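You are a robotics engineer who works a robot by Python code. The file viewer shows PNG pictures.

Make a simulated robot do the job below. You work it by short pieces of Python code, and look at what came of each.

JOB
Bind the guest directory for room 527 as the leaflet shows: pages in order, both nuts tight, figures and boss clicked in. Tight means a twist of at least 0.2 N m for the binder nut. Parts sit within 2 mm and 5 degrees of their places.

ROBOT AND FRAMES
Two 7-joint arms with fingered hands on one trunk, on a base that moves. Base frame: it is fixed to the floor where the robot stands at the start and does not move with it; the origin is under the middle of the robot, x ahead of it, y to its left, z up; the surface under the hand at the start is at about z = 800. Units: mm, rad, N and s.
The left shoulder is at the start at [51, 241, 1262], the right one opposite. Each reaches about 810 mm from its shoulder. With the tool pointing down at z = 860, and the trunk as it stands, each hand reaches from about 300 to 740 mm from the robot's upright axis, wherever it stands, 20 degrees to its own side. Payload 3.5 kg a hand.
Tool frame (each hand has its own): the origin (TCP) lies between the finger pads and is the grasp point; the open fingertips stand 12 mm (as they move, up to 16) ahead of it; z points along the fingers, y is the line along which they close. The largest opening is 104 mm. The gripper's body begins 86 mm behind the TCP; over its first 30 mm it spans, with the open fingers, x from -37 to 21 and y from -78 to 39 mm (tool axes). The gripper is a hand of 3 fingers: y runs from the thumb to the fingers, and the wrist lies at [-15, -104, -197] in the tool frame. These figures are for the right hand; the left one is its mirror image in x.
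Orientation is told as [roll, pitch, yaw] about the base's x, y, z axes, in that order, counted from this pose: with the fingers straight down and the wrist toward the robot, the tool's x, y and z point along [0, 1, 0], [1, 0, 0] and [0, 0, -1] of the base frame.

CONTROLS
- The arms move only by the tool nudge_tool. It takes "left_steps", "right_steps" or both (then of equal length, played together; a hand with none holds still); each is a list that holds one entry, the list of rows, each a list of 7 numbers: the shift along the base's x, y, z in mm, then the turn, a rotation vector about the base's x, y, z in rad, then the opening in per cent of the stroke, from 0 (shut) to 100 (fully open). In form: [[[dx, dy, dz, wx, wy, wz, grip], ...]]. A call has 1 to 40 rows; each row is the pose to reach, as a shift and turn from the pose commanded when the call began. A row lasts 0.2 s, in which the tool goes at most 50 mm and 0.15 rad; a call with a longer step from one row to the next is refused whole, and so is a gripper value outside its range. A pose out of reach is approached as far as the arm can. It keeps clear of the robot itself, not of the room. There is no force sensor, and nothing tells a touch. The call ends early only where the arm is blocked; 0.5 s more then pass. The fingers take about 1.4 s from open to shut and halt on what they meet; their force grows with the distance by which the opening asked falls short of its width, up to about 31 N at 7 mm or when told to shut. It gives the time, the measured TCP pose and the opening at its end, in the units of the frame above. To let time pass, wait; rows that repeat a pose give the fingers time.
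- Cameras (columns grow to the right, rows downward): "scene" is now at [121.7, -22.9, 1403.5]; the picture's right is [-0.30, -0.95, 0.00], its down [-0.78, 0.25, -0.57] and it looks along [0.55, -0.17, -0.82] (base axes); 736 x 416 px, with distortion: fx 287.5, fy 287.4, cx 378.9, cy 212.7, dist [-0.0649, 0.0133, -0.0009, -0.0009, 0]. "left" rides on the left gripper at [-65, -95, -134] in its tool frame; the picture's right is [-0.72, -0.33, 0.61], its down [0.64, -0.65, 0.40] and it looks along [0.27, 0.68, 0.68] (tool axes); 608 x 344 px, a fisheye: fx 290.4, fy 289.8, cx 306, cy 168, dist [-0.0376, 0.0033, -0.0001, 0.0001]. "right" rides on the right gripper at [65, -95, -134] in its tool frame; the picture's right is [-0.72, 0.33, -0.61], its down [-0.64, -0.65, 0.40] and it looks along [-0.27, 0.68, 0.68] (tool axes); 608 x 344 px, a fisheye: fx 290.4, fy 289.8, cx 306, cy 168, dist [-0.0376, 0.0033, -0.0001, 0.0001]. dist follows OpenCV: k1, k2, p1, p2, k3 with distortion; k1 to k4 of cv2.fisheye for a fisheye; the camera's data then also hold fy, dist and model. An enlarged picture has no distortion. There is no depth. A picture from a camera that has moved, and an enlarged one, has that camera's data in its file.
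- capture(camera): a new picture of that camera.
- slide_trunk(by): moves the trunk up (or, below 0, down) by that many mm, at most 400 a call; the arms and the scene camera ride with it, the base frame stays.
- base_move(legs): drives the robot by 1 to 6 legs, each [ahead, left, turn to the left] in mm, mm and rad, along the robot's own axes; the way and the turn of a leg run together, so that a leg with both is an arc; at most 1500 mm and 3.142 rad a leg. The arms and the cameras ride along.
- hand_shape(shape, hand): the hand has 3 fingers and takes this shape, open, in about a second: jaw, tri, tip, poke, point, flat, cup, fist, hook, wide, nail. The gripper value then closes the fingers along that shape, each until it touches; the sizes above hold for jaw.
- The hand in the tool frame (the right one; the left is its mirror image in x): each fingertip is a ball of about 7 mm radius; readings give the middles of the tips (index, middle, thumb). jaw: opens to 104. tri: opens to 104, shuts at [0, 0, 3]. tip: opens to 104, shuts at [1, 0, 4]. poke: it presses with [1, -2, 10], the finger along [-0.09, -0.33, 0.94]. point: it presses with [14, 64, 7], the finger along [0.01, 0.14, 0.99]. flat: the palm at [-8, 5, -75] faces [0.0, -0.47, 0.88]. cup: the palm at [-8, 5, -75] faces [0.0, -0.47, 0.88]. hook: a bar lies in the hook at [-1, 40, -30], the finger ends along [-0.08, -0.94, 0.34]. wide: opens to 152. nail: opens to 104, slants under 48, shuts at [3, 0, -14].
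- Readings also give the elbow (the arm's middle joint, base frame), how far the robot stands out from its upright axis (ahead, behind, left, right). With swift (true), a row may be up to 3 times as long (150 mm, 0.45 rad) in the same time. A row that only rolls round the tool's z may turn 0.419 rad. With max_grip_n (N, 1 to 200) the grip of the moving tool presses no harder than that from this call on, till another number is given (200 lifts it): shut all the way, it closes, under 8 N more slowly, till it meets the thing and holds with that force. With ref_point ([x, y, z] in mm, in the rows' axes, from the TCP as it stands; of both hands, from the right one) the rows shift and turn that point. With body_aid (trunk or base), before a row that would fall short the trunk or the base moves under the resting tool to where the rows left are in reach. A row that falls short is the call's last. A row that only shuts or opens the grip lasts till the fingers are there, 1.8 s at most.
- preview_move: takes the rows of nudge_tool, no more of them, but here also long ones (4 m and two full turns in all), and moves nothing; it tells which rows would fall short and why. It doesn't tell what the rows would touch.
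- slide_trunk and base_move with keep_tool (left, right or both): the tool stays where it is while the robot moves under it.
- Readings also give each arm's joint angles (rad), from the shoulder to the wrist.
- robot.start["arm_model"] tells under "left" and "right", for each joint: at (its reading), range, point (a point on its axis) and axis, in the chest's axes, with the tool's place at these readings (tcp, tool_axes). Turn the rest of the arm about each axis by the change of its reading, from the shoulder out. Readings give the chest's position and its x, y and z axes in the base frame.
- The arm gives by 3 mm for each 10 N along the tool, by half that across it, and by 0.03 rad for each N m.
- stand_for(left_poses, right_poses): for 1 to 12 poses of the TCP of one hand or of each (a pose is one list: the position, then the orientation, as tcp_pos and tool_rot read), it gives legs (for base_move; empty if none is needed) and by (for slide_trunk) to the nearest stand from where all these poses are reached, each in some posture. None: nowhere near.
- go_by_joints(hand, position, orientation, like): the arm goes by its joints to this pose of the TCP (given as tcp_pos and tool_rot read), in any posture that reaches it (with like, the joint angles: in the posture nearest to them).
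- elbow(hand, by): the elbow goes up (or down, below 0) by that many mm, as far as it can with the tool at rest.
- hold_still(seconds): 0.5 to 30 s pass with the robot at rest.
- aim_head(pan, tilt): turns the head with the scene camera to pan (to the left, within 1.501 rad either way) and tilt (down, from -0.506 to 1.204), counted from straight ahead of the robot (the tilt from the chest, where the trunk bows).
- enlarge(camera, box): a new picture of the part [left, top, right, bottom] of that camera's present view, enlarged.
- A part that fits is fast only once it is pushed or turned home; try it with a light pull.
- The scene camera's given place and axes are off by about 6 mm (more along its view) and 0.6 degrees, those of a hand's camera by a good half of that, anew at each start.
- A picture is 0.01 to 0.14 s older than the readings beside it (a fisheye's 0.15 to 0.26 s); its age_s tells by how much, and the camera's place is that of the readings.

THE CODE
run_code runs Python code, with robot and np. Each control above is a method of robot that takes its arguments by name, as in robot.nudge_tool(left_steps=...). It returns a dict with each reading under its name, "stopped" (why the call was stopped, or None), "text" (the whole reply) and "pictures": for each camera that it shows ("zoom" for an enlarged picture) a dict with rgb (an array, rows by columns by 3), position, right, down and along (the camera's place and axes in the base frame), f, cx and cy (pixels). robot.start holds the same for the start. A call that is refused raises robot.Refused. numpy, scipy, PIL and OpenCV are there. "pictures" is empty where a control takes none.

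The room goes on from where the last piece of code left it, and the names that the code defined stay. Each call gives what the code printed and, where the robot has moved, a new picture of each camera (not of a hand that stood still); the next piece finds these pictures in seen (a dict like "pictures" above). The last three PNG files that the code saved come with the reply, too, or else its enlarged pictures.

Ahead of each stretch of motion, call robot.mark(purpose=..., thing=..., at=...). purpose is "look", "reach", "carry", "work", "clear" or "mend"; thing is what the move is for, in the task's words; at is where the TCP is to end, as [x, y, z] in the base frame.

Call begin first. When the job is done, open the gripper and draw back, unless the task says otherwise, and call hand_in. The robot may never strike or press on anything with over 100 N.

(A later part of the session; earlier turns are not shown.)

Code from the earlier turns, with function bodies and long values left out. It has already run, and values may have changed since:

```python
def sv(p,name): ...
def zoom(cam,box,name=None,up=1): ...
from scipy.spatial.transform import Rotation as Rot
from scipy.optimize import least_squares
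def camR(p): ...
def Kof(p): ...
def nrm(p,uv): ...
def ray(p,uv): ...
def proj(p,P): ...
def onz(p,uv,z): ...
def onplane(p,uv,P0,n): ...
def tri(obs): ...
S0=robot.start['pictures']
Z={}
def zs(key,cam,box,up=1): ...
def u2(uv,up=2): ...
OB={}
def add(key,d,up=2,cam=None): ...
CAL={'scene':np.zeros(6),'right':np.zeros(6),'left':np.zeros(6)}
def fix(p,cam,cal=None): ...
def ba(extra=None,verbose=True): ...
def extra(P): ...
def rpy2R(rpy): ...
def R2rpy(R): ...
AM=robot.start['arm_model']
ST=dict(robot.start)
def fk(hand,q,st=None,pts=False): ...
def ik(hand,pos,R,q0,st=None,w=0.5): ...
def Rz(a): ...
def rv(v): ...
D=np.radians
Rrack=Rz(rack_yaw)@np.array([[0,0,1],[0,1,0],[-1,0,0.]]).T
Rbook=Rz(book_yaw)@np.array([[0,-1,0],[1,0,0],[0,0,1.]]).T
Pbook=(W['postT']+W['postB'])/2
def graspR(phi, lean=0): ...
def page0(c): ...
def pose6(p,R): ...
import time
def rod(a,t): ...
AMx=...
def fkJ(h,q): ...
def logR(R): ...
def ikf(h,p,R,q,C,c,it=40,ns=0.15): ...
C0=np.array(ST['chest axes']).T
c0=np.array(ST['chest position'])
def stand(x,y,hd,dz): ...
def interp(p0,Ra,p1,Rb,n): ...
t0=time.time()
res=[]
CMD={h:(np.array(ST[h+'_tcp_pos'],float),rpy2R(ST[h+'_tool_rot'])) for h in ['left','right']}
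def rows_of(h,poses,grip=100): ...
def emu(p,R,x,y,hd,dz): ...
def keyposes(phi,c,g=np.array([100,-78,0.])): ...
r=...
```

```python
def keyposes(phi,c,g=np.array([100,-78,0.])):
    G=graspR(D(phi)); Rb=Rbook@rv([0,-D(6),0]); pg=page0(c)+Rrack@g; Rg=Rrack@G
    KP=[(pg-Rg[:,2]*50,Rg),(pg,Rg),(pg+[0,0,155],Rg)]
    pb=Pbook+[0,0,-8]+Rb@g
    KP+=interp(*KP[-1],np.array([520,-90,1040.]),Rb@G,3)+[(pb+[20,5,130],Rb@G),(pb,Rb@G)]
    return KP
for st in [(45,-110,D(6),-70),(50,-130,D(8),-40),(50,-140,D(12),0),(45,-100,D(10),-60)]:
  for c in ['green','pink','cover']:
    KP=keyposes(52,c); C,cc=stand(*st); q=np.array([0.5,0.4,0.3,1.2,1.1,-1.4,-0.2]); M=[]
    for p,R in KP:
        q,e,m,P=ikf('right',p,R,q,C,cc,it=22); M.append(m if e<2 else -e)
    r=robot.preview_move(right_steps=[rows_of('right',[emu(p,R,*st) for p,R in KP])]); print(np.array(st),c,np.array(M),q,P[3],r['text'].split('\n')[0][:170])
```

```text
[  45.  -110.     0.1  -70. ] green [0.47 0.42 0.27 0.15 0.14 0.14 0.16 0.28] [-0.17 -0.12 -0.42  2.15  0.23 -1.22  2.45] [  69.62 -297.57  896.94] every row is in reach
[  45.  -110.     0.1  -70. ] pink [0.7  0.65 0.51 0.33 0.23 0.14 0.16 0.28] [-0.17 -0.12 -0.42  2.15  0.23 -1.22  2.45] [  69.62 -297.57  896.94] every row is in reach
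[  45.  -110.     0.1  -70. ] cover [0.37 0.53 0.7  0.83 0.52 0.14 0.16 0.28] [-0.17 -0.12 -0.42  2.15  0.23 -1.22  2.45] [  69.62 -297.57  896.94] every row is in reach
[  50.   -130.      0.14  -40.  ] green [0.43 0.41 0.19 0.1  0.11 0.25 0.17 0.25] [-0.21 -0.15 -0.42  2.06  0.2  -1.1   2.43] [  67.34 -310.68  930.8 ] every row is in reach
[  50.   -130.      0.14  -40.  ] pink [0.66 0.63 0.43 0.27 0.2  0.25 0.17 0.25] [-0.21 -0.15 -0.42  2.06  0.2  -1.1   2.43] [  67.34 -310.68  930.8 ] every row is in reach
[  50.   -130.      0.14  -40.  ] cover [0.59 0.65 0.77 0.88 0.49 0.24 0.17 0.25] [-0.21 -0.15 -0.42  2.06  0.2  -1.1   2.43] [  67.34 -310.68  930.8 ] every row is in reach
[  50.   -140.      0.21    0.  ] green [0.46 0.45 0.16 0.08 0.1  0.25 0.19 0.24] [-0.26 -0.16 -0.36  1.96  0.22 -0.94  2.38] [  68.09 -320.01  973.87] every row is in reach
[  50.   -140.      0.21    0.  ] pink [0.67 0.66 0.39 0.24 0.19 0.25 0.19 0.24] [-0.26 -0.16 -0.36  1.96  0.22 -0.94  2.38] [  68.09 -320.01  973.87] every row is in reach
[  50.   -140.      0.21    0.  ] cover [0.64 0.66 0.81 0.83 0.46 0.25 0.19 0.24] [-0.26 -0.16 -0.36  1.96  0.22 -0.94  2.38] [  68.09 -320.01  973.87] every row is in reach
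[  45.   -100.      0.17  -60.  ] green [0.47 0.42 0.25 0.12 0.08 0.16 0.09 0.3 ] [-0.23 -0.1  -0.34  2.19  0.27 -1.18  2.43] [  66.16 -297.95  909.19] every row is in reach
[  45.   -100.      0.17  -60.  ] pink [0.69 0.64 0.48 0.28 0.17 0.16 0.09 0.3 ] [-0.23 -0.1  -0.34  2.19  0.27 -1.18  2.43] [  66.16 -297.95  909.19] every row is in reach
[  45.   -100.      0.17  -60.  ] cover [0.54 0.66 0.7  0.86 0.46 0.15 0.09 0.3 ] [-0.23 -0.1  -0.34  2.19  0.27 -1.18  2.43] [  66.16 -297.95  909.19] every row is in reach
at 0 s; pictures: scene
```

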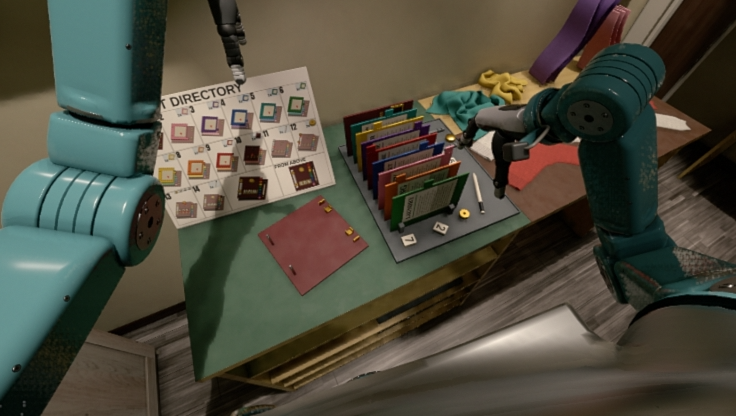

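```python
from scipy.spatial.transform import Slerp
def upd(r):
    for k,v in r.items():
        if k not in('text','pictures'): ST[k]=v
    return r
def cur(h): return np.array(ST[h+'_tcp_pos'],float),rpy2R(ST[h+'_tool_rot'])
def show(h='right'):
    print(h,'t',ST['time'],'tcp',ST[h+'_tcp_pos'],'rot',ST[h+'_tool_rot'],'w',ST[h+'_grip_width'],'q',ST[h+'_joint angles'],'elb',ST[h+'_elbow'],'chest',ST['chest position'],'stopped',ST['stopped'])
GRIP={'left':100.,'right':100.}
def path(start,wps,g0,v=42,wmax=0.135,acc=14,vend=5):
    """wps: dicts p,R,g,r (corner radius),v (speed cap of the leg, mm/row)"""
    P=[start[0]]+[np.array(w['p'],float) for w in wps]; Rs=[start[1]]; Gs=[g0]
    for w in wps: Rs.append(w.get('R',Rs[-1])); Gs.append(w.get('g',Gs[-1]))
    k=v/wmax; n=len(wps)
    L=[max(np.linalg.norm(P[i+1]-P[i]),k*np.linalg.norm(Rot.from_matrix(Rs[i+1]@Rs[i].T).as_rotvec()),1e-3) for i in range(n)]
    def lerp(a,b,s): return (a[0]+(b[0]-a[0])*s, rv(Rot.from_matrix(b[1]@a[1].T).as_rotvec()*s)@a[1], a[2]+(b[2]-a[2])*s)
    N=[(P[i],Rs[i],Gs[i]) for i in range(n+1)]; rad=[0]+[min(wps[i].get('r',0),L[i]*0.5,L[i+1]*0.5) for i in range(n-1)]+[0]
    dense=[N[0]]; cap=[v]
    for i in range(n):
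        vi=wps[i].get('v',v); s0=rad[i]/L[i]; s1=1-rad[i+1]/L[i]
        m=max(int((s1-s0)*L[i]/2),1)
        for s in np.linspace(s0,s1,m+1)[1:]: dense.append(lerp(N[i],N[i+1],s)); cap.append(vi)
        if rad[i+1]>0:
            a=lerp(N[i],N[i+1],s1); b=lerp(N[i+1],N[i+2],rad[i+1]/L[i+1]); v2=wps[i+1].get('v',v)
            for s in np.linspace(0,1,max(int(rad[i+1]),3)+1)[1:]: dense.append(lerp(lerp(a,N[i+1],s),lerp(N[i+1],b,s),s)); cap.append(vi+(v2-vi)*s)
        elif i<n-1: cap[-1]=min(vi,8)
    ds=np.array([max(np.linalg.norm(b[0]-a[0]),k*np.linalg.norm(logR(b[1]@a[1].T)),1e-6) for a,b in zip(dense[:-1],dense[1:])])
    vv=np.array(cap,float); vv[0]=min(vv[0],vend); vv[-1]=min(vv[-1],vend)
    for i in range(len(ds)): vv[i+1]=min(vv[i+1],np.sqrt(vv[i]**2+2*acc*ds[i]))
    for i in range(len(ds))[::-1]: vv[i]=min(vv[i],np.sqrt(vv[i+1]**2+2*acc*ds[i]))
    T=np.r_[0,np.cumsum(2*ds/(vv[1:]+vv[:-1]))]; nr=max(int(np.ceil(T[-1])),1); out=[]
    for t in np.linspace(0,T[-1],nr+1)[1:]:
        j=min(np.searchsorted(T,t,side='right')-1,len(ds)-1); out.append(lerp(dense[j],dense[j+1],(t-T[j])/(T[j+1]-T[j])))
    return out
def mkrows(start,poses):
    return [[float(x) for x in list(p-start[0])+list(Rot.from_matrix(R@start[1].T).as_rotvec())+[np.clip(g,0,100)]] for p,R,g in poses]
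def plan(h,wps,start=None,**kw):
    s=start or cur(h); return mkrows(s,path(s,wps,GRIP[h],**kw))
def run(left=None,right=None,preview=False,**kw):
    a={}; n=max(len(x) for x in (left,right) if x)
    for h,x in (('left',left),('right',right)):
        if x: a[h+'_steps']=[list(x)+[x[-1]]*(n-len(x))]
    if preview:
        r=robot.preview_move(**a); print(n,'rows;',r['text'].split('\n')[0][:400]); return 'every row is in reach' in r['text']
    r=upd(robot.nudge_tool(**a,**kw))
    for h,x in (('left',left),('right',right)):
        if x: GRIP[h]=x[-1][6]; show(h)
    if r['stopped']: print(r['text'])
    return r
robot.mark(purpose='reach',thing='a stand that reaches the pages and the posts',at=[480,-345,1066])
r=upd(robot.base_move(legs=[[50,-135,D(11)*1.0]])); print(r['text'])
```

```text
time: 1.8
left_tcp_pos: [618.3, 26.5, 1209.6]
left_tool_rot: [-0.001, -0.001, 0.195]
left_grip_width: 103.6
left_shape: jaw
left_fingertips: [[-6.4, 57.9, 2.6], [11.1, 58.9, 3.6], [0.0, -59.3, 1.5]]
left_joint angles: [1.347, -0.133, -0.466, 1.398, 0.18, -2.0, 0.532]
left_elbow: [361.4, 120.9, 1195.0]
right_tcp_pos: [493.7, -335.5, 1067.0]
right_tool_rot: [0.0, 0.0, 0.197]
right_grip_width: 103.7
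right_shape: jaw
right_fingertips: [[6.1, 58.0, 3.0], [-11.3, 59.1, 4.4], [0.2, -58.9, 1.8]]
right_joint angles: [0.408, 0.667, 0.028, 2.51, 0.717, -2.007, 0.565]
right_elbow: [294.0, -517.9, 1046.7]
trunk travel left (down, up): [-358.0, 396.0]
robot x, y, heading: [63.1, -128.9, 0.196]
stands out: [652.0, 240.0, 300.0, 501.0]
chest position: [92.2, -121.7, 1263.1]
chest axes: [[0.9775, 0.1926, -0.0855], [-0.1934, 0.9811, -0.0004], [0.0838, 0.017, 0.9963]]
head pan, tilt: [-0.307, 0.96]
at 2 s; pictures: scene, right, left
```

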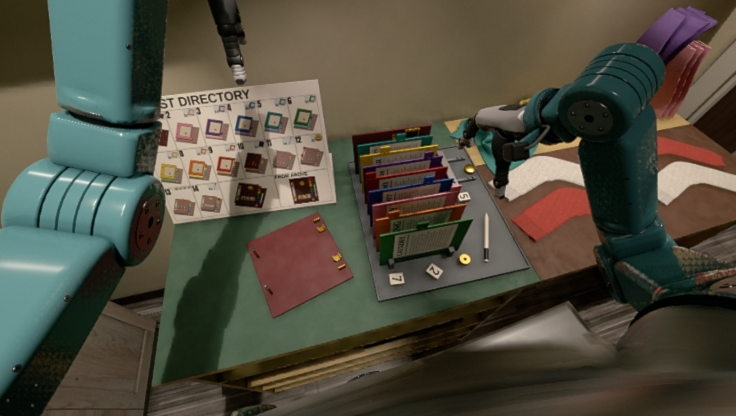

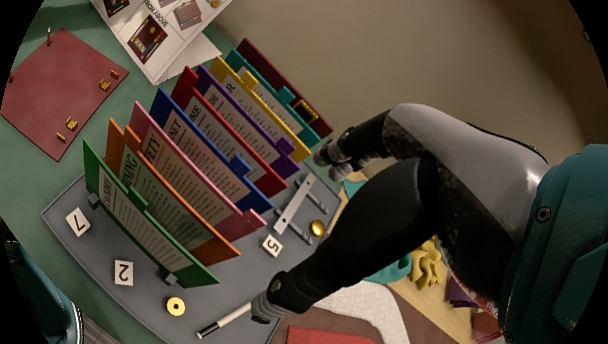

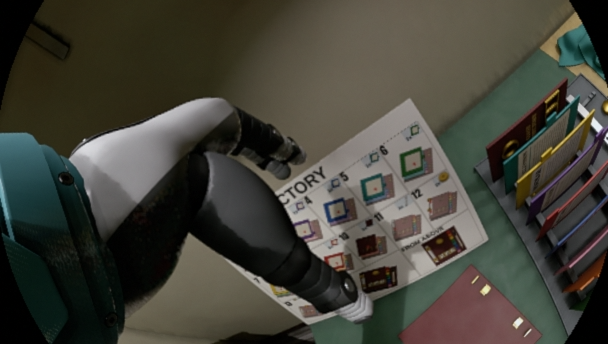

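```python
for h in ['left','right']:
    for s,P in ((robot.start,S0),(ST,seen)):
        p=np.array(s[h+'_tcp_pos']); R=rpy2R(s[h+'_tool_rot']); print(h,(P[h]['position']-p)@R, np.round(R.T@camR(P[h])[:,2]*1000,1))
S1=dict(seen)
zs('s1','scene',[240,115,540,320],2)
zs('r1','right',[45,30,345,330],2)
zs('r1b','right',[5,20,140,170],2)
```

```text
left [ -65.5   -95.63 -131.2 ] [269.1 682.8 679.3]
left [ -67.06  -94.53 -133.33] [268.4 682.7 679.6]
right [  65.29  -94.43 -135.  ] [-269.8  684.3  677.5]
right [  64.95  -96.04 -134.4 ] [-271.   683.8  677.5]
s1 (416, 736, 3) 566.7 344.1 197.6 [ 0.57 -0.06 -0.82]
r1 (608, 608, 3) 324.0 551.6 268.7 [ 0.72 -0.13 -0.68]
r1b (608, 608, 3) 281.9 604.3 604.3 [ 0.72 -0.13 -0.68]
at 2 s; pictures: s1.png, r1.png, r1b.png
```

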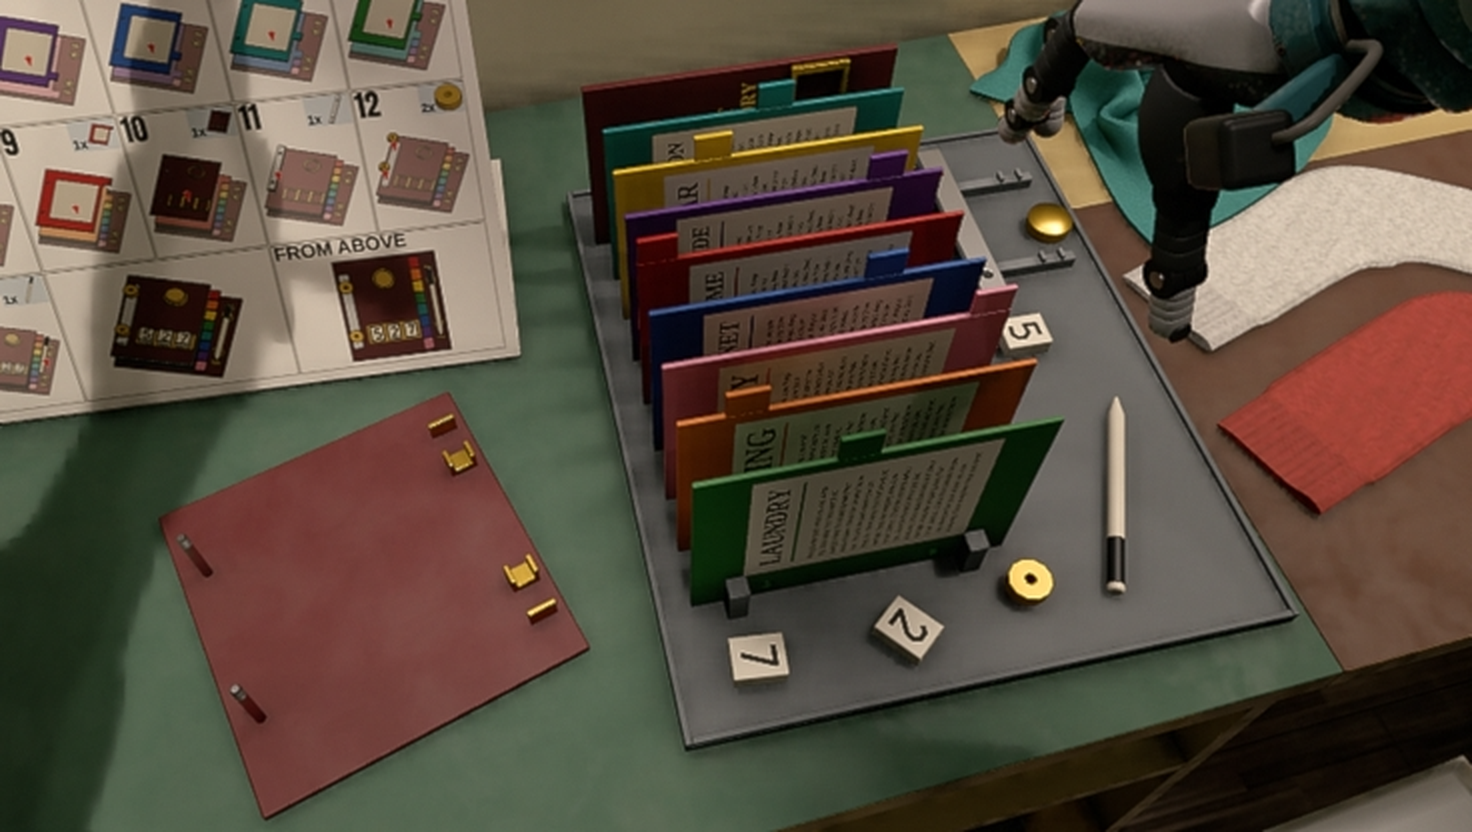

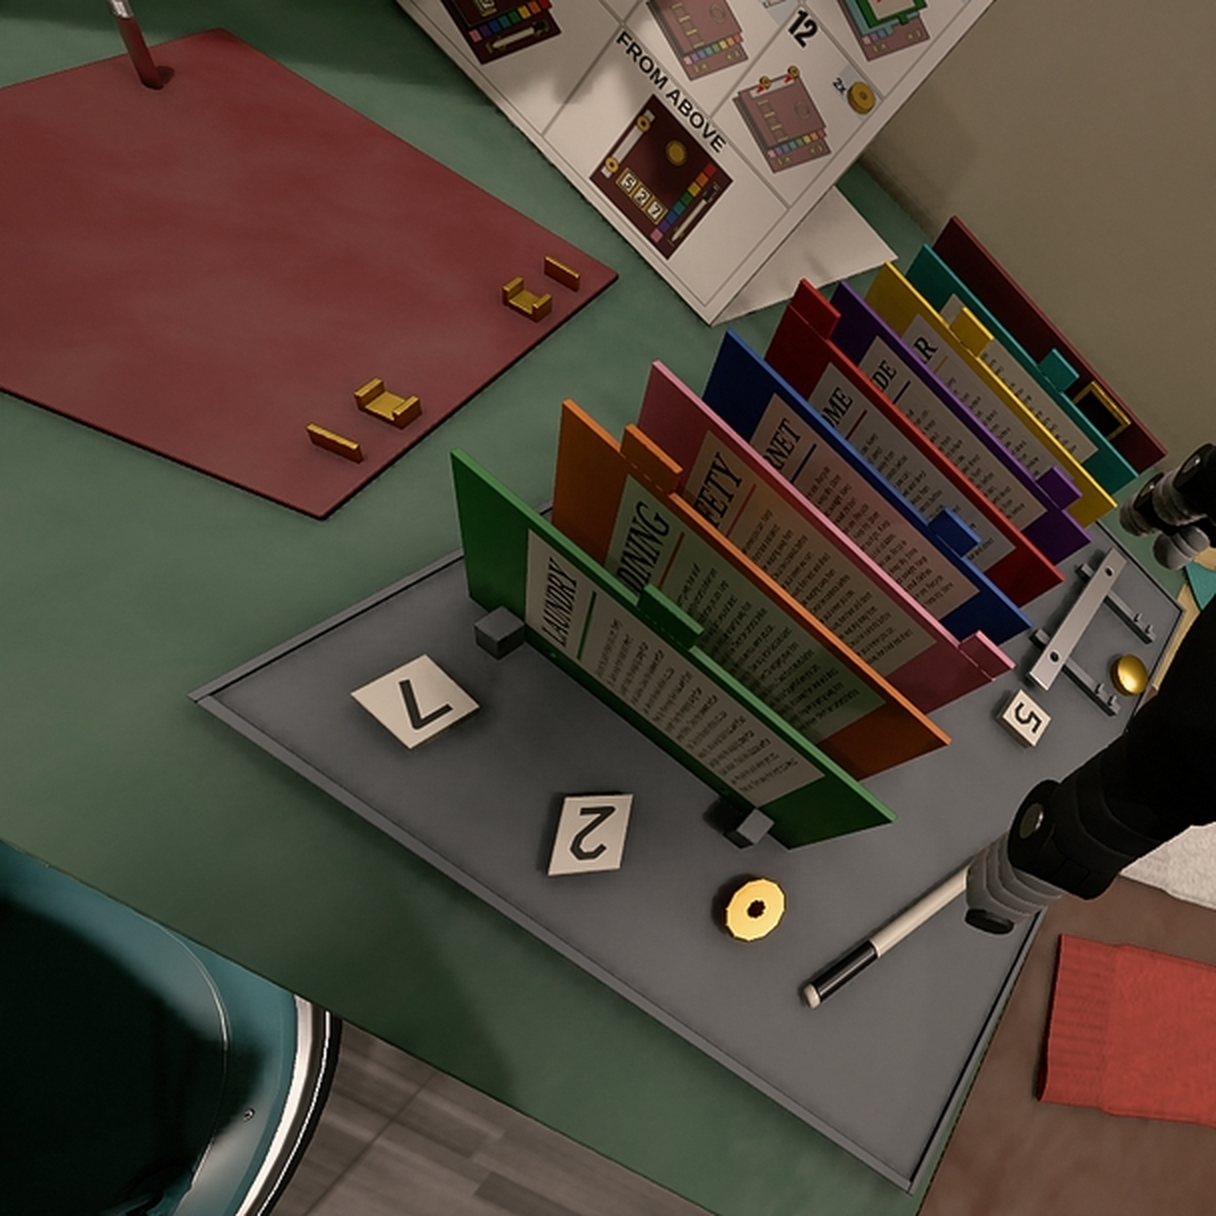

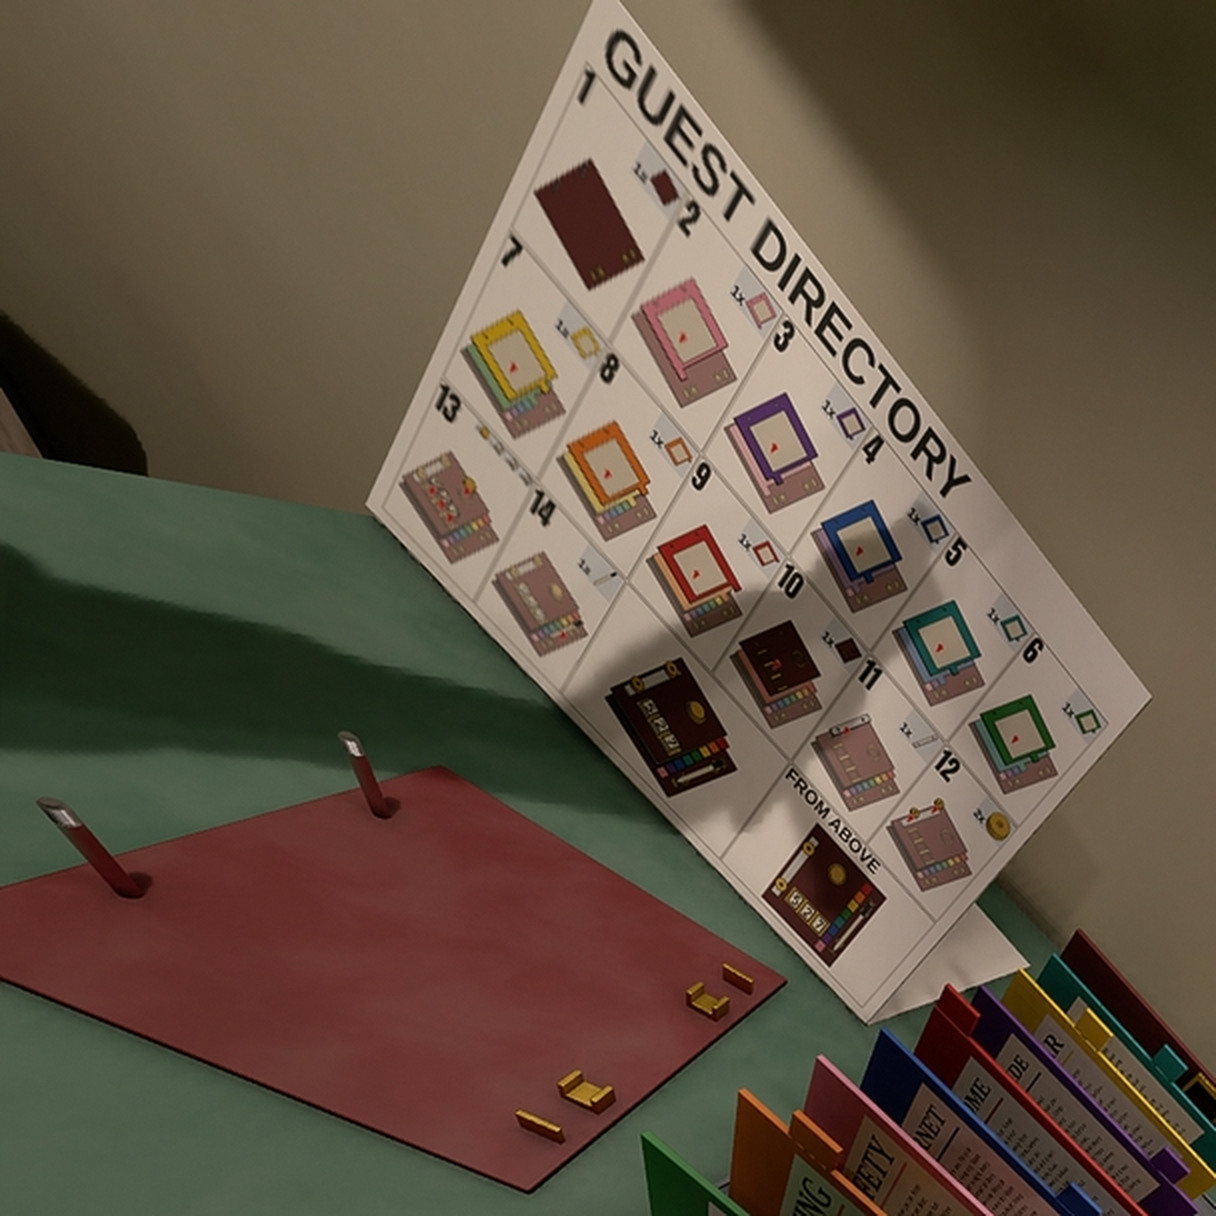

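```python
add('s1',dict(TL=(160,520),TR=(449,393),BR=(589,647),BL=(266,814),postT=(182,539),postB=(236,689),baseT=(208,571),baseB=(260,717),
 cover_tl=(582,89),teal_tl=(603,131),yellow_tl=(613,172),purple_tl=(625,216),red_tabl=(636,240),blue_tl=(649,313),pink_tl=(662,367),orange_tl=(677,423),green_tl=(693,486),
 cover_tr=(897,48),teal_tr=(904,90),yellow_tr=(923,128),purple_tr=(942,171),red_tr=(963,214),blue_tr=(985,259),pink_tabr=(1018,287),orange_tr=(1037,362),green_tr=(1063,421),green_bl=(692,606),orange_bl=(678,550),
 nut1=(1030,579),pentip=(1116,397),t7a=(782,632),t7b=(789,670),t7c=(733,678),t7d=(728,639),t2a=(902,596),t2b=(944,626),t2c=(920,657),t2d=(876,627),leafBR=(520,355),trayNL=(685,746),trayNR=(1297,613),boss=(1049,218),barN=(988,274),t5a=(1040,312),t5b=(1054,341),t5c=(1010,349)))
add('r1',dict(TL=(219,28),TR=(619,274),BR=(322,515),baseT=(155,82),green_tl=(452,453),orange_tl=(563,402),pink_tl=(654,363),blue_tl=(728,332),red_tabl=(802,280),purple_tl=(842,282),yellow_tl=(887,264),teal_tl=(925,246),cover_tl=(952,218),
 green_tr=(891,823),orange_tr=(949,744),pink_tabr=(1014,667),blue_tr=(1030,628),red_tr=(1062,579),purple_tr=(1089,540),yellow_tr=(1115,506),teal_tr=(1137,475),cover_tr=(1166,457),green_bl=(470,597),
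 nut1=(756,908),t7a=(480,706),t7b=(412,748),t7c=(352,695),t7d=(426,655),t2a=(633,793),t2b=(620,868),t2c=(548,875),t2d=(565,796),leafBR=(709,322),trayNL=(189,694),trayNR=(908,1191),barN=(1054,657),barF=(1109,571),t5a=(1052,718),t5b=(1033,744),t5c=(1001,716)))
add('r1b',dict(postT=(346,735),postB=(47,802),baseB=(130,889),leafTR=(1152,697)))
add('r_back',dict(leafTR=(1186,684))); add('l_rack3',dict(barN=(629,774),t5a=(1035,785)) if False else dict(barN=(629,774))); add('l_rack',dict(barF=(668,447)))
OB.pop('boss')
SIG={'scene':[4,4,6,.007,.007,.007],'right':[2.5,2.5,3,.004,.004,.004],'left':[2.5,2.5,3,.004,.004,.004]}
VIEW={}
def vkey(c,p): return (c,)+tuple(np.round(p['position'],1))
def ba(extra=None,verbose=True,sp=0.7,sr=0.001):
    names=[k for k,v in OB.items() if len(v)>=2]
    X0=np.array([tri([(fix(p,c),uv) for c,p,uv in OB[k]])[0] for k in names])
    cams=list(CAL)
    pre=[(i,c,camR(p),np.array(p['position']),nrm(p,uv)[0],vkey(c,p)) for i,k in enumerate(names) for c,p,uv in OB[k]]
    vs=sorted(set(a[5] for a in pre)); V=np.array([vs.index(a[5]) for a in pre]); nv=len(vs)
    I=np.array([a[0] for a in pre]); C=np.array([cams.index(a[1]) for a in pre]); RR=np.array([a[2] for a in pre]); PP=np.array([a[3] for a in pre]); Dd=np.array([a[4]/np.linalg.norm(a[4]) for a in pre])
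    def f(x,raw=False):
        cal=x[:18].reshape(3,6); vv=x[18:18+6*nv].reshape(-1,6); X=x[18+6*nv:].reshape(-1,3); T=cal[C]+vv[V]
        Y=np.einsum('nji,nj->ni',RR,X[I]-PP)-T[:,:3]; Y=Rot.from_rotvec(-T[:,3:]).apply(Y)
        e=np.cross(Y,Dd)
        if raw: return np.linalg.norm(e,axis=1)
        e=e.ravel()/0.35; e=e/(1+e**2/4)**0.25
        r=[e,(cal/np.array([SIG[c] for c in cams])).ravel(),(vv/([sp]*3+[sr]*3)).ravel()]
        if extra: r.append(np.array(extra(dict(zip(names,X)))))
        return np.concatenate(r)
    s=least_squares(f,np.r_[np.concatenate([CAL[c] for c in cams]),np.zeros(6*nv),X0.ravel()],x_scale='jac',max_nfev=25)
    for i,c in enumerate(cams): CAL[c]=s.x[6*i:6*i+6]
    for i,v in enumerate(vs): VIEW[v]=s.x[18+6*i:24+6*i]
    e=f(s.x,True); out=dict(zip(names,s.x[18+6*nv:].reshape(-1,3)))
    for c in cams: print(c,CAL[c][:3],np.degrees(CAL[c][3:]))
    for v in vs: print(v[0],np.array(v[1:]),VIEW[v][:3],VIEW[v][3:]*1000)
    print('rms',np.sqrt(np.mean(e**2)))
    if verbose:
        for i,k in enumerate(names): print(k,out[k],e[I==i])
    return out
W=ba(extra)
```

```text
scene [ 1.75 -3.06 -1.08] [0.11 0.37 0.27]
right [-4.09 -3.04 -1.09] [ 0.1   0.2  -0.27]
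left [ 1.17 -1.7   0.07] [ 0.1  -0.12 -0.14]
left [ 480.6  -22.3 1341.6] [ 0.09 -0.13  0.  ] [ 0.11 -0.13 -0.15]
right [ 288.  -223.5 1200.9] [-0.15 -0.08  0.1 ] [ 0.9   0.49 -0.19]
right [ 386.8 -290.6 1201.4] [-0.17 -0.16 -0.16] [-0.8  -0.27 -0.11]
scene [ 121.7  -22.9 1403.5] [ 0.23 -0.84  0.45] [ 0.25  0.31 -0.2 ]
scene [ 185.9 -126.2 1403.6] [-0.17  0.75 -0.47] [-0.21 -0.18  0.3 ]
rms 0.564780094462981
TL [546.48 141.   816.99] [0.21 0.22 1.05 0.73 0.33]
TR [618.51 -27.96 816.98] [0.24 1.07 0.51 0.64 0.29]
BR [ 437.06 -104.24  817.16] [0.48 0.96 0.02 0.65 0.58]
BL [365.81  63.88 817.19] [0.6  0.2  0.35 1.24]
postT [507.26 108.46 859.  ] [0.34 0.38 0.22 0.53 0.65]
postB [417.29  70.52 859.16] [0.59 0.48 0.06 0.44 0.57]
baseT [507.64 108.51 817.37] [0.72 0.67 0.49 0.51 0.78]
baseB [417.68  70.81 817.3 ] [0.72 0.36 0.54 0.34 1.11]
cover_tl [ 730.45 -130.73  955.91] [0.4  0.27 0.33 0.54 0.77]
teal_tl [ 696.99 -140.67  952.16] [1.01 0.16 0.64 0.35 0.71]
yellow_tl [ 662.63 -143.97  951.52] [0.48 0.2  0.83 0.73 0.88]
purple_tl [ 627.45 -147.14  951.31] [0.57 0.46 0.5  0.67 0.21]
red_tabl [ 592.51 -150.73  968.99] [0.81 0.54 0.42 0.66 0.09]
blue_tl [ 557.76 -153.44  951.15] [0.47 0.25 0.17 0.45 0.37]
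pink_tl [ 522.55 -156.28  951.6 ] [0.49 0.27 0.67 0.1  0.3 ]
orange_tl [ 487.76 -159.66  951.57] [0.3  0.15 0.07 0.6  0.62]
green_tl [ 452.78 -163.2   951.15] [0.18 0.23 0.14 0.13 0.57]
cover_tr [ 748.76 -328.18  954.39] [0.73 1.02 0.09 0.57 0.7 ]
teal_tr [ 713.8  -324.22  951.09] [0.26 0.47 0.13 0.36 1.5 ]
yellow_tr [ 678.82 -327.57  951.16] [0.2  0.41 0.1  0.09 0.99]
purple_tr [ 643.56 -330.25  950.71] [0.6  0.24 1.05 0.5  1.14]
red_tr [ 608.75 -333.43  950.99] [0.52 0.82 0.47 1.03]
blue_tr [ 574.44 -337.22  950.18] [0.51 0.88 0.79 0.39]
pink_tabr [ 540.01 -339.92  967.73] [0.23 0.33 0.45 0.79]
orange_tr [ 505.06 -344.17  949.45] [0.39 0.26 0.15 0.33]
green_tr [ 468.37 -346.08  950.86] [0.14 0.48 0.56 0.22]
cover_bl [ 731.37 -130.77  820.45] [0.83 0.6 ]
teal_bl [ 697.29 -140.8   820.62] [0.12 0.1 ]
yellow_bl [ 661.89 -143.7   820.46] [0.59 0.45]
purple_bl [ 627.65 -146.95  820.3 ] [0.3  0.21]
red_bl [ 592.48 -150.61  820.65] [0.13 0.11]
blue_bl [ 557.52 -153.8   820.49] [0.35 0.32]
pink_bl [ 522.43 -156.89  820.41] [0.2  0.17]
orange_bl [ 487.8  -160.1   820.71] [0.05 0.42 0.43]
green_bl [ 452.55 -163.31  820.61] [0.33 0.86 0.4  0.29 0.41]
nut1 [ 441.38 -352.38  830.69] [0.27 0.28 0.38 0.05]
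pentip [ 559.78 -444.91  824.35] [0.34 0.38 0.18]
t7a [ 426.19 -209.15  831.17] [0.22 0.47 0.37 0.31]
t7b [ 403.43 -209.04  834.43] [0.62 1.78 0.29 0.79]
t7c [ 403.26 -179.82  832.89] [1.3  0.31 0.75 1.04]
t7d [ 426.3  -179.97  831.48] [0.53 0.1  0.42 0.13]
t2a [ 440.08 -276.88  831.  ] [0.33 0.37 1.78 0.88]
t2b [ 419.39 -297.19  830.25] [0.62 0.34 0.52 0.11]
t2c [ 403.26 -279.59  831.94] [0.61 0.28 0.3  0.85]
t2d [ 423.77 -259.38  834.15] [0.8  0.27 1.59 0.11]
trayFR [ 814.37 -463.26  820.25] [0.36 0.35]
trayFL [ 781.63 -114.22  821.38] [0.07 0.07]
leafBR [642.62 -74.   817.08] [0.48 0.35 0.17 0.05 1.21]
trayNL [ 375.01 -150.12  820.33] [0.21 0.21]
trayNR [ 406.25 -494.65  824.99] [0.24 0.22]
barN [ 660.46 -388.33  834.05] [0.21 0.25 0.21]
t5a [ 629.33 -416.02  827.91] [0.04 0.04]
t5b [ 600.33 -414.13  834.68] [0.47 0.97]
t5c [ 599.16 -385.84  831.91] [0.18 0.18]
barF [ 755.94 -378.5   836.73] [0.36 0.31]
leafTR [ 786.6   -68.18 1070.59] [0.16 0.16]
at 2 s; pictures: none, as the robot has not moved
```

```python
rack_yaw=D(5.2); Rrack=Rz(rack_yaw)@np.array([[0,0,1],[0,1,0],[-1,0,0.]]).T
d=W['postT']-W['postB']; book_yaw=np.arctan2(d[1],d[0]); Rbook=Rz(book_yaw)@np.array([[0,-1,0],[1,0,0],[0,0,1.]]).T; Pbook=(W['postT']+W['postB'])/2
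print(np.degrees(book_yaw),Pbook)
def page0(c):
    bl=W[c+'_bl']; half=92 if c!='cover' else 99
    return bl+Rrack@np.array([11,-half,-1.5])
PHI=D(52); G=graspR(PHI); gp=np.array([102,-77,0.])
pg=page0('pink')+Rrack@gp; Rg=Rrack@G; pre=pg-Rg[:,2]*48
print(pg,pre)
rr=plan('right',[dict(p=pre+[-3,-25,35],R=Rg,g=15,r=30),dict(p=pre,R=Rg,g=15)])
ll=plan('left',[dict(p=[500,230,1060],R=rpy2R([0,0,-0.2]),r=80),dict(p=[470,255,975],R=rpy2R([0,0,-0.35]))])
ok=run(left=ll,right=rr,preview=True)
if ok:
    robot.mark(purpose='reach',thing='pink page (left hand makes room over the back cover)',at=list(map(float,pg)))
    run(left=ll,right=rr)
```

```text
22.86787642171063 [462.28  89.49 859.08]
[ 539.25 -325.06  933.41] [ 542.67 -362.73  962.96]
12 rows; every row is in reach
left t 4.7 tcp [472.5, 252.7, 973.9] rot [0.0, 0.0, -0.351] w 103.6 q [0.517, 0.969, -0.401, 1.943, 1.084, -1.203, 0.007] elb [113.1, 376.3, 1105.9] chest [94.0, -123.3, 1264.0] stopped None
right t 4.7 tcp [542.5, -362.6, 962.2] rot [0.903, 0.002, 0.094] w 15.4 q [0.019, 0.415, 0.506, 1.852, 1.311, -1.361, 0.169] elb [191.5, -484.6, 988.7] chest [94.0, -123.3, 1264.0] stopped None
at 5 s; pictures: scene, right, left
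```

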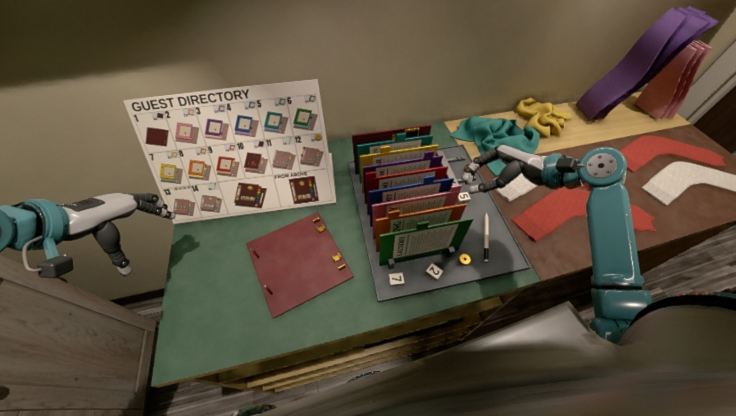

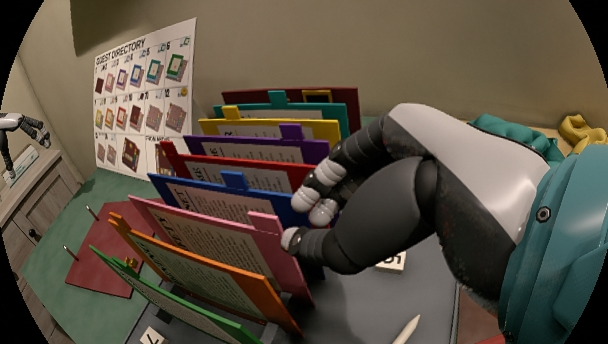

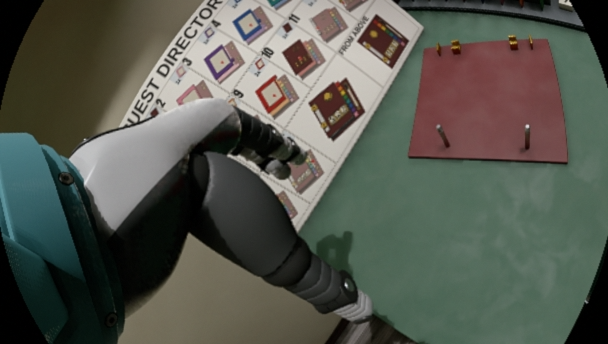

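```python
print(ST['right_fingertips'])
S2=dict(seen)
zs('s2','scene',[430,135,560,215],2)
zs('r2','right',[85,75,375,344],2)
zs('l2','left',[400,20,580,175],2)
```

```text
[[5.6, 15.2, 3.9], [-11.1, 13.9, 4.2], [-0.1, -15.2, 2.3]]
s2 (416, 736, 3) 1449.7 -232.0 403.3 [ 0.57 -0.06 -0.82]
r2 (608, 608, 3) 398.6 494.5 194.1 [ 0.65  0.43 -0.63]
l2 (608, 608, 3) 411.1 -138.8 498.1 [ 0.73  0.02 -0.68]
at 5 s; pictures: s2.png, r2.png, l2.png
```

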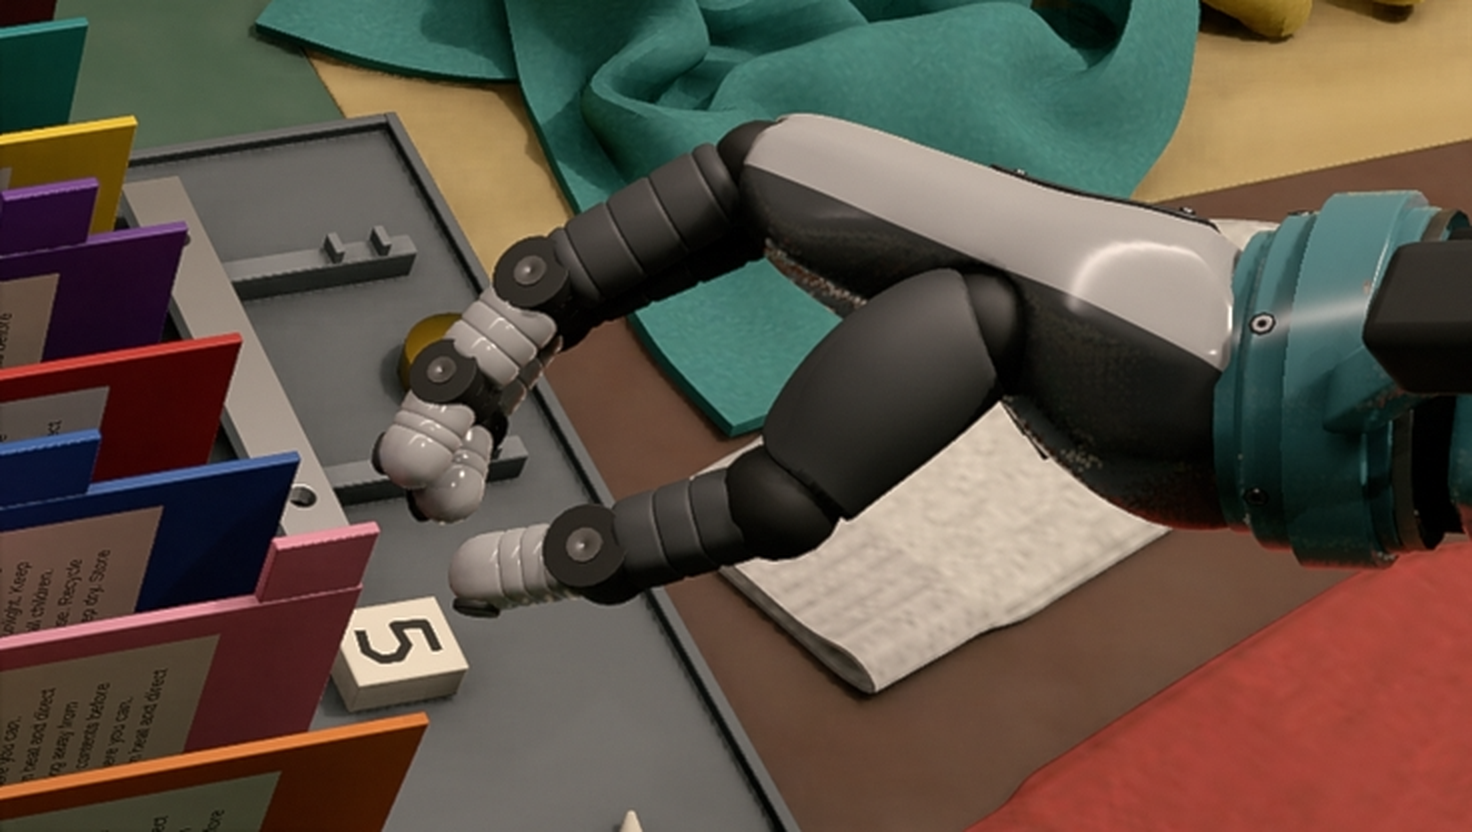

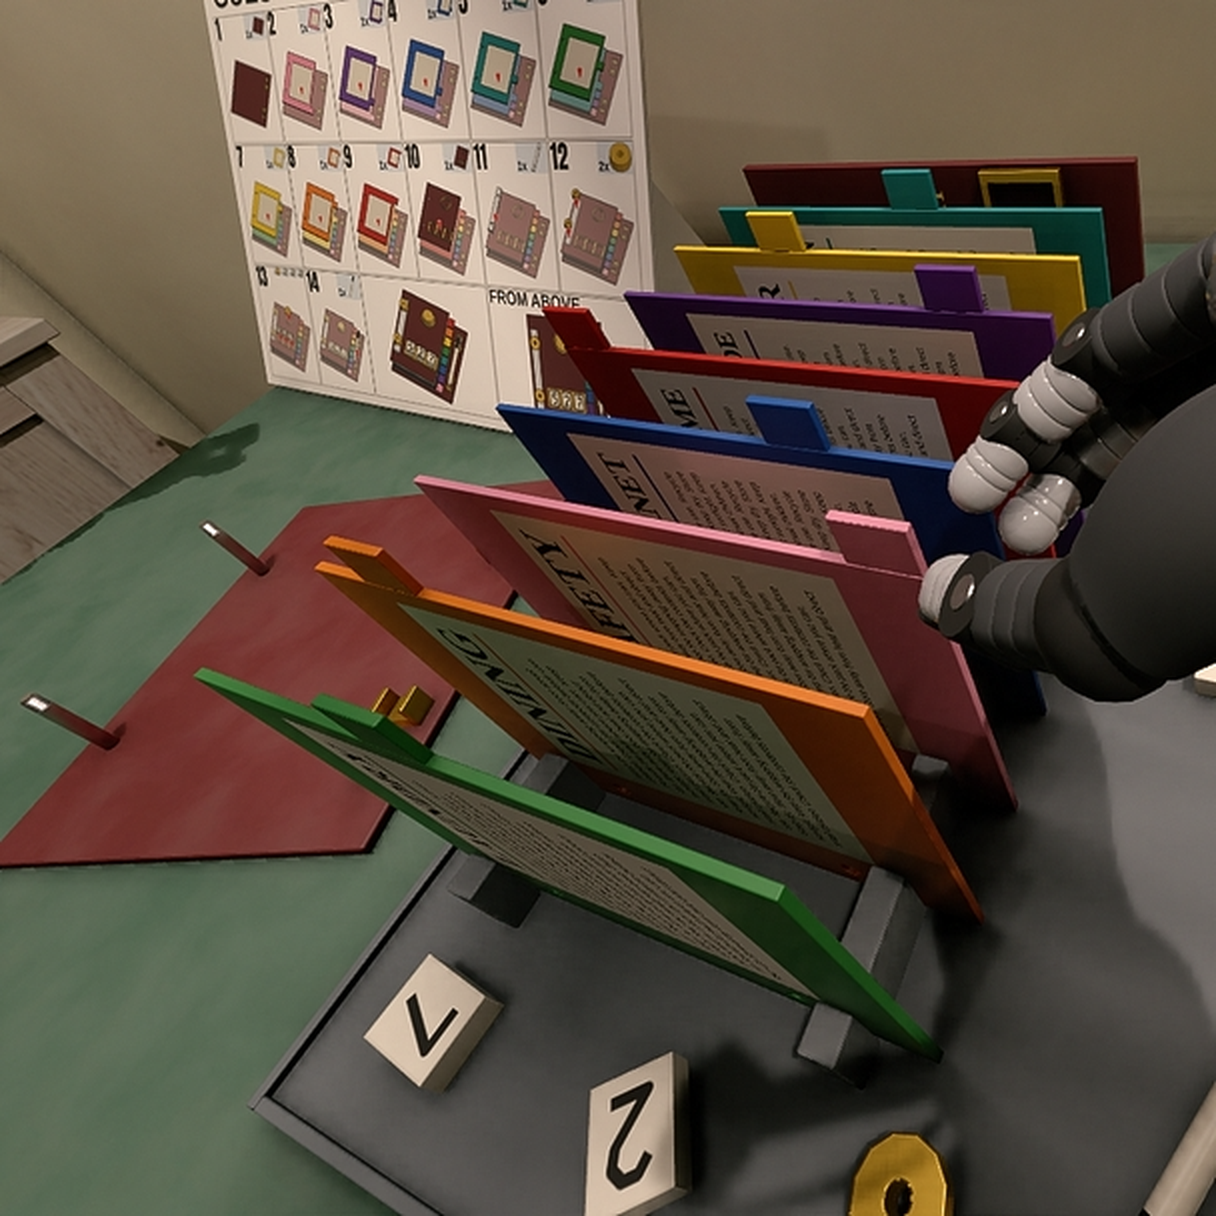

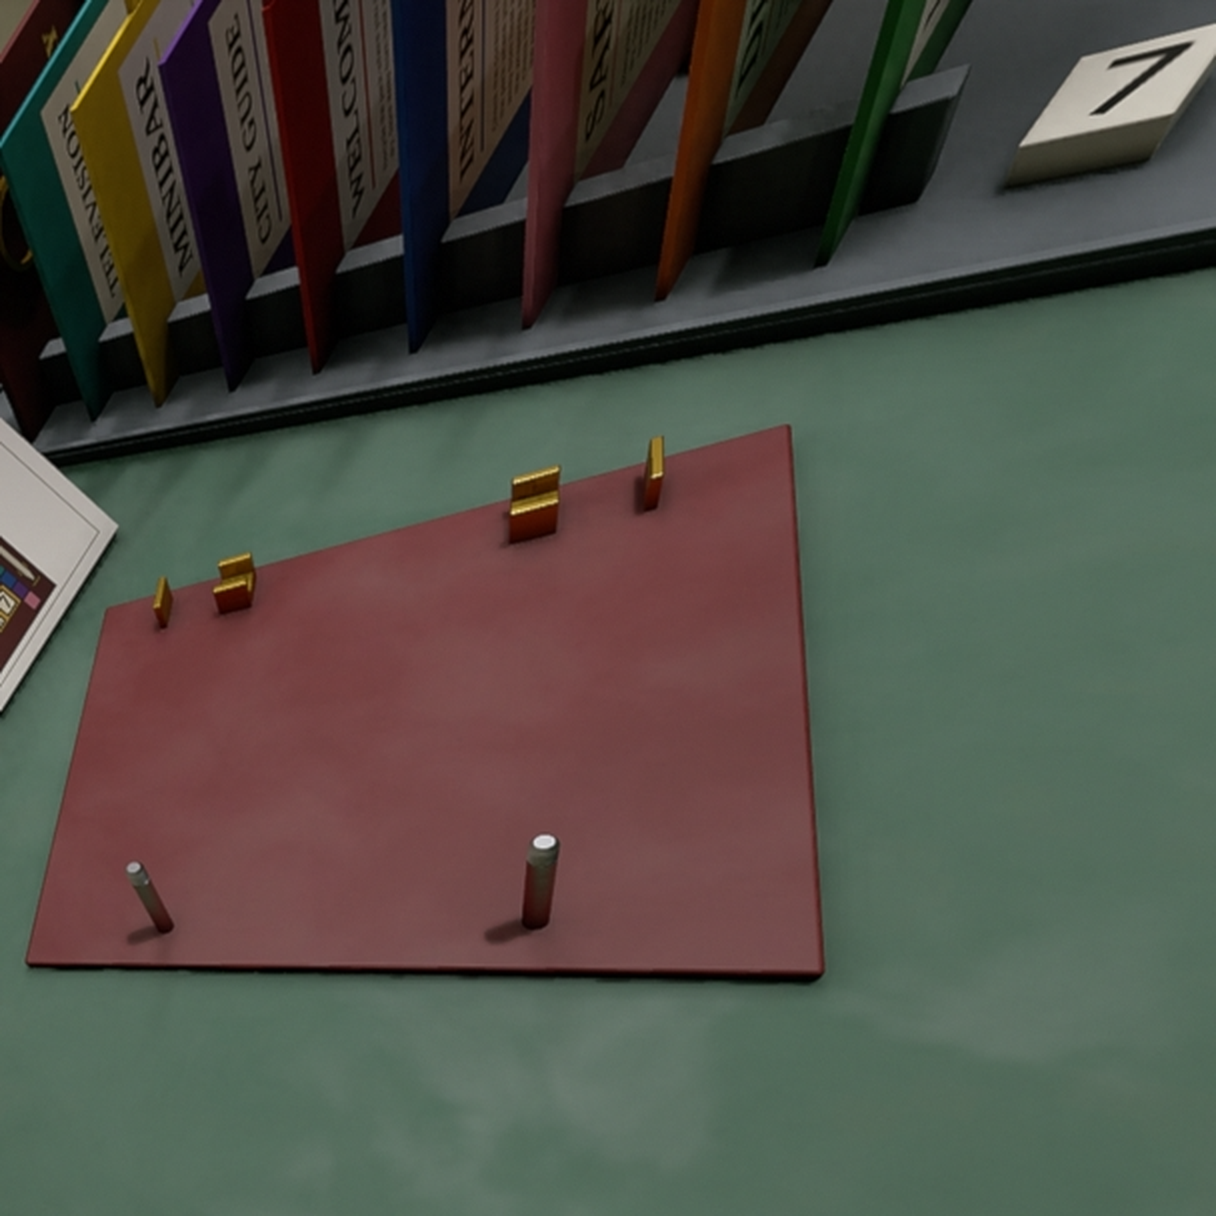

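```python
add('r2',dict(green_tl=(194,674),orange_tl=(315,567),pink_tl=(414,479),blue_tl=(496,408),red_tabl=(541,310),purple_tl=(624,294),yellow_tl=(674,248),teal_tl=(719,209),cover_tl=(743,167),
 green_tr=(780,903),orange_tr=(866,717),pink_tabr=(908,531),purple_tr=(1052,319),yellow_tr=(1080,260),teal_tr=(1102,211),cover_tr=(1137,161),TL=(305,506),BR=(368,848),postT=(205,525),postB=(31,698),trayNL=(248,1105),
 t7a=(492,1001),t7b=(423,1087),t7c=(364,1036),t7d=(429,954),t2a=(675,1053),t2d=(590,1091)))
add('l2',dict(TL=(27,963),BL=(822,971),BR=(790,425),TR=(107,608),postT=(134,867),postB=(544,842),leafBR=(118,526),green_bl=(826,266),orange_bl=(665,300),pink_bl=(531,329),blue_bl=(417,353),red_bl=(320,374),purple_bl=(235,391),yellow_bl=(163,407),teal_bl=(96,421),yellow_tl=(77,111),purple_tl=(165,67)))
add('s2',dict(pink_tabr=(380,529),orange_tr=(429,721),blue_tr=(299,458),red_tr=(242,341),purple_tr=(188,228),yellow_tr=(137,123),teal_tr=(87,26),trayFR=(396,114),t5a=(436,597),t5b=(469,668),barN=(303,496)))
W=ba(extra,verbose=False)
def fx(p,cam):
    v=VIEW.get(vkey(cam,p),np.zeros(6)); return fix(p,cam,{cam:CAL[cam]+v})
p,R=cur('right')
s,r=fx(Z['s2'],'scene'),fx(Z['r2'],'right')
for k,a,b in [('idx tip',(421,452),(984,482)),('mid tip',(449,484),(1031,518)),('th tip',(485,570),(950,592)),('DIP',(441,371),(1005,416)),('PIP',(530,272),(1075,345)),('IP',(583,546),(963,592))]:
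    X,e=tri([(s,u2(a)),(r,u2(b))]); print(k,(X-p)@R,e)
for k,a,x in [('MCP top',(780,116),8),('MCP',(748,160),6),('thMCP',(775,500),0),('thMCP out',(790,556),0),('back',(1010,165),0),('wrist out',(1340,565),-15),('wrist top',(1340,195),-15)]:
    print(k,(onplane(s,u2(a),p+R[:,0]*x,R[:,0])[0]-p)@R)
for k in ['TL','TR','BL','BR','postT','postB','pink_bl','pink_tl','pink_tabr','orange_tr','blue_tr','green_tl','green_tr','green_bl']: print(k,W[k])
```

```text
scene [ 0.02  1.23 -3.81] [0.12 0.44 0.33]
right [-6.49 -0.07  0.25] [ 0.03  0.2  -0.19]
left [-0.4   0.22  1.76] [ 0.27 -0.25 -0.2 ]
left [ 360.1  224.1 1107.9] [-0.74 -0.17 -0.14] [ 0.91 -0.6  -1.06]
left [ 480.6  -22.3 1341.6] [0.71 0.19 0.23] [-0.62  0.33  0.85]
right [ 288.  -223.5 1200.9] [-0.57  0.13 -0.07] [ 0.81  0.99 -1.04]
right [ 386.8 -290.6 1201.4] [ 0.52 -0.08  0.79] [-0.9   0.86 -0.93]
right [ 455.1 -437.6 1095.3] [-0.46 -0.06 -0.71] [ 0.13 -1.63  1.77]
scene [ 121.7  -22.9 1403.5] [ 0.19 -0.32 -0.07] [-0.1  -0.01 -0.26]
scene [ 185.9 -126.2 1403.6] [ 0.29  0.27 -0.04] [-0.01 -0.14  0.28]
scene [ 186.7 -127.  1402.8] [-0.47  0.09  0.05] [0.16 0.31 0.09]
rms 0.5738528355335469
idx tip [ 5.36 15.34  3.6 ] [0.08, 0.08]
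mid tip [-9.8  15.73  3.5 ] [0.33, 0.33]
th tip [  1.84 -13.85   3.66] [0.57, 0.57]
DIP [12.87 24.48 -8.09] [0.16, 0.16]
PIP [ 15.91  31.04 -31.94] [0.58, 0.58]
IP [  8.73 -24.32 -15.35] [0.88, 0.88]
MCP top [  8.    37.34 -85.38]
MCP [  6.    33.87 -76.43]
thMCP [ -0.   -32.36 -48.19]
thMCP out [  0.   -44.43 -45.33]
back [  -0.      5.29 -112.92]
wrist out [ -15.    -89.85 -118.37]
wrist top [ -15.    -26.49 -153.39]
TL [549.86 147.11 805.47]
TR [622.92 -25.29 805.66]
BL [365.28  68.65 805.77]
BR [ 437.8  -102.92  805.7 ]
postT [509.34 113.59 848.8 ]
postB [417.85  75.04 848.97]
pink_bl [ 524.82 -156.6   808.92]
pink_tl [ 524.61 -155.88  943.17]
pink_tabr [ 541.19 -342.37  960.68]
orange_tr [ 505.71 -346.58  942.34]
blue_tr [ 577.28 -340.14  941.87]
green_tl [ 453.41 -162.75  943.09]
green_tr [ 469.73 -349.4   941.72]
green_bl [ 453.61 -162.98  809.13]
at 5 s; pictures: none, as the robot has not moved
```

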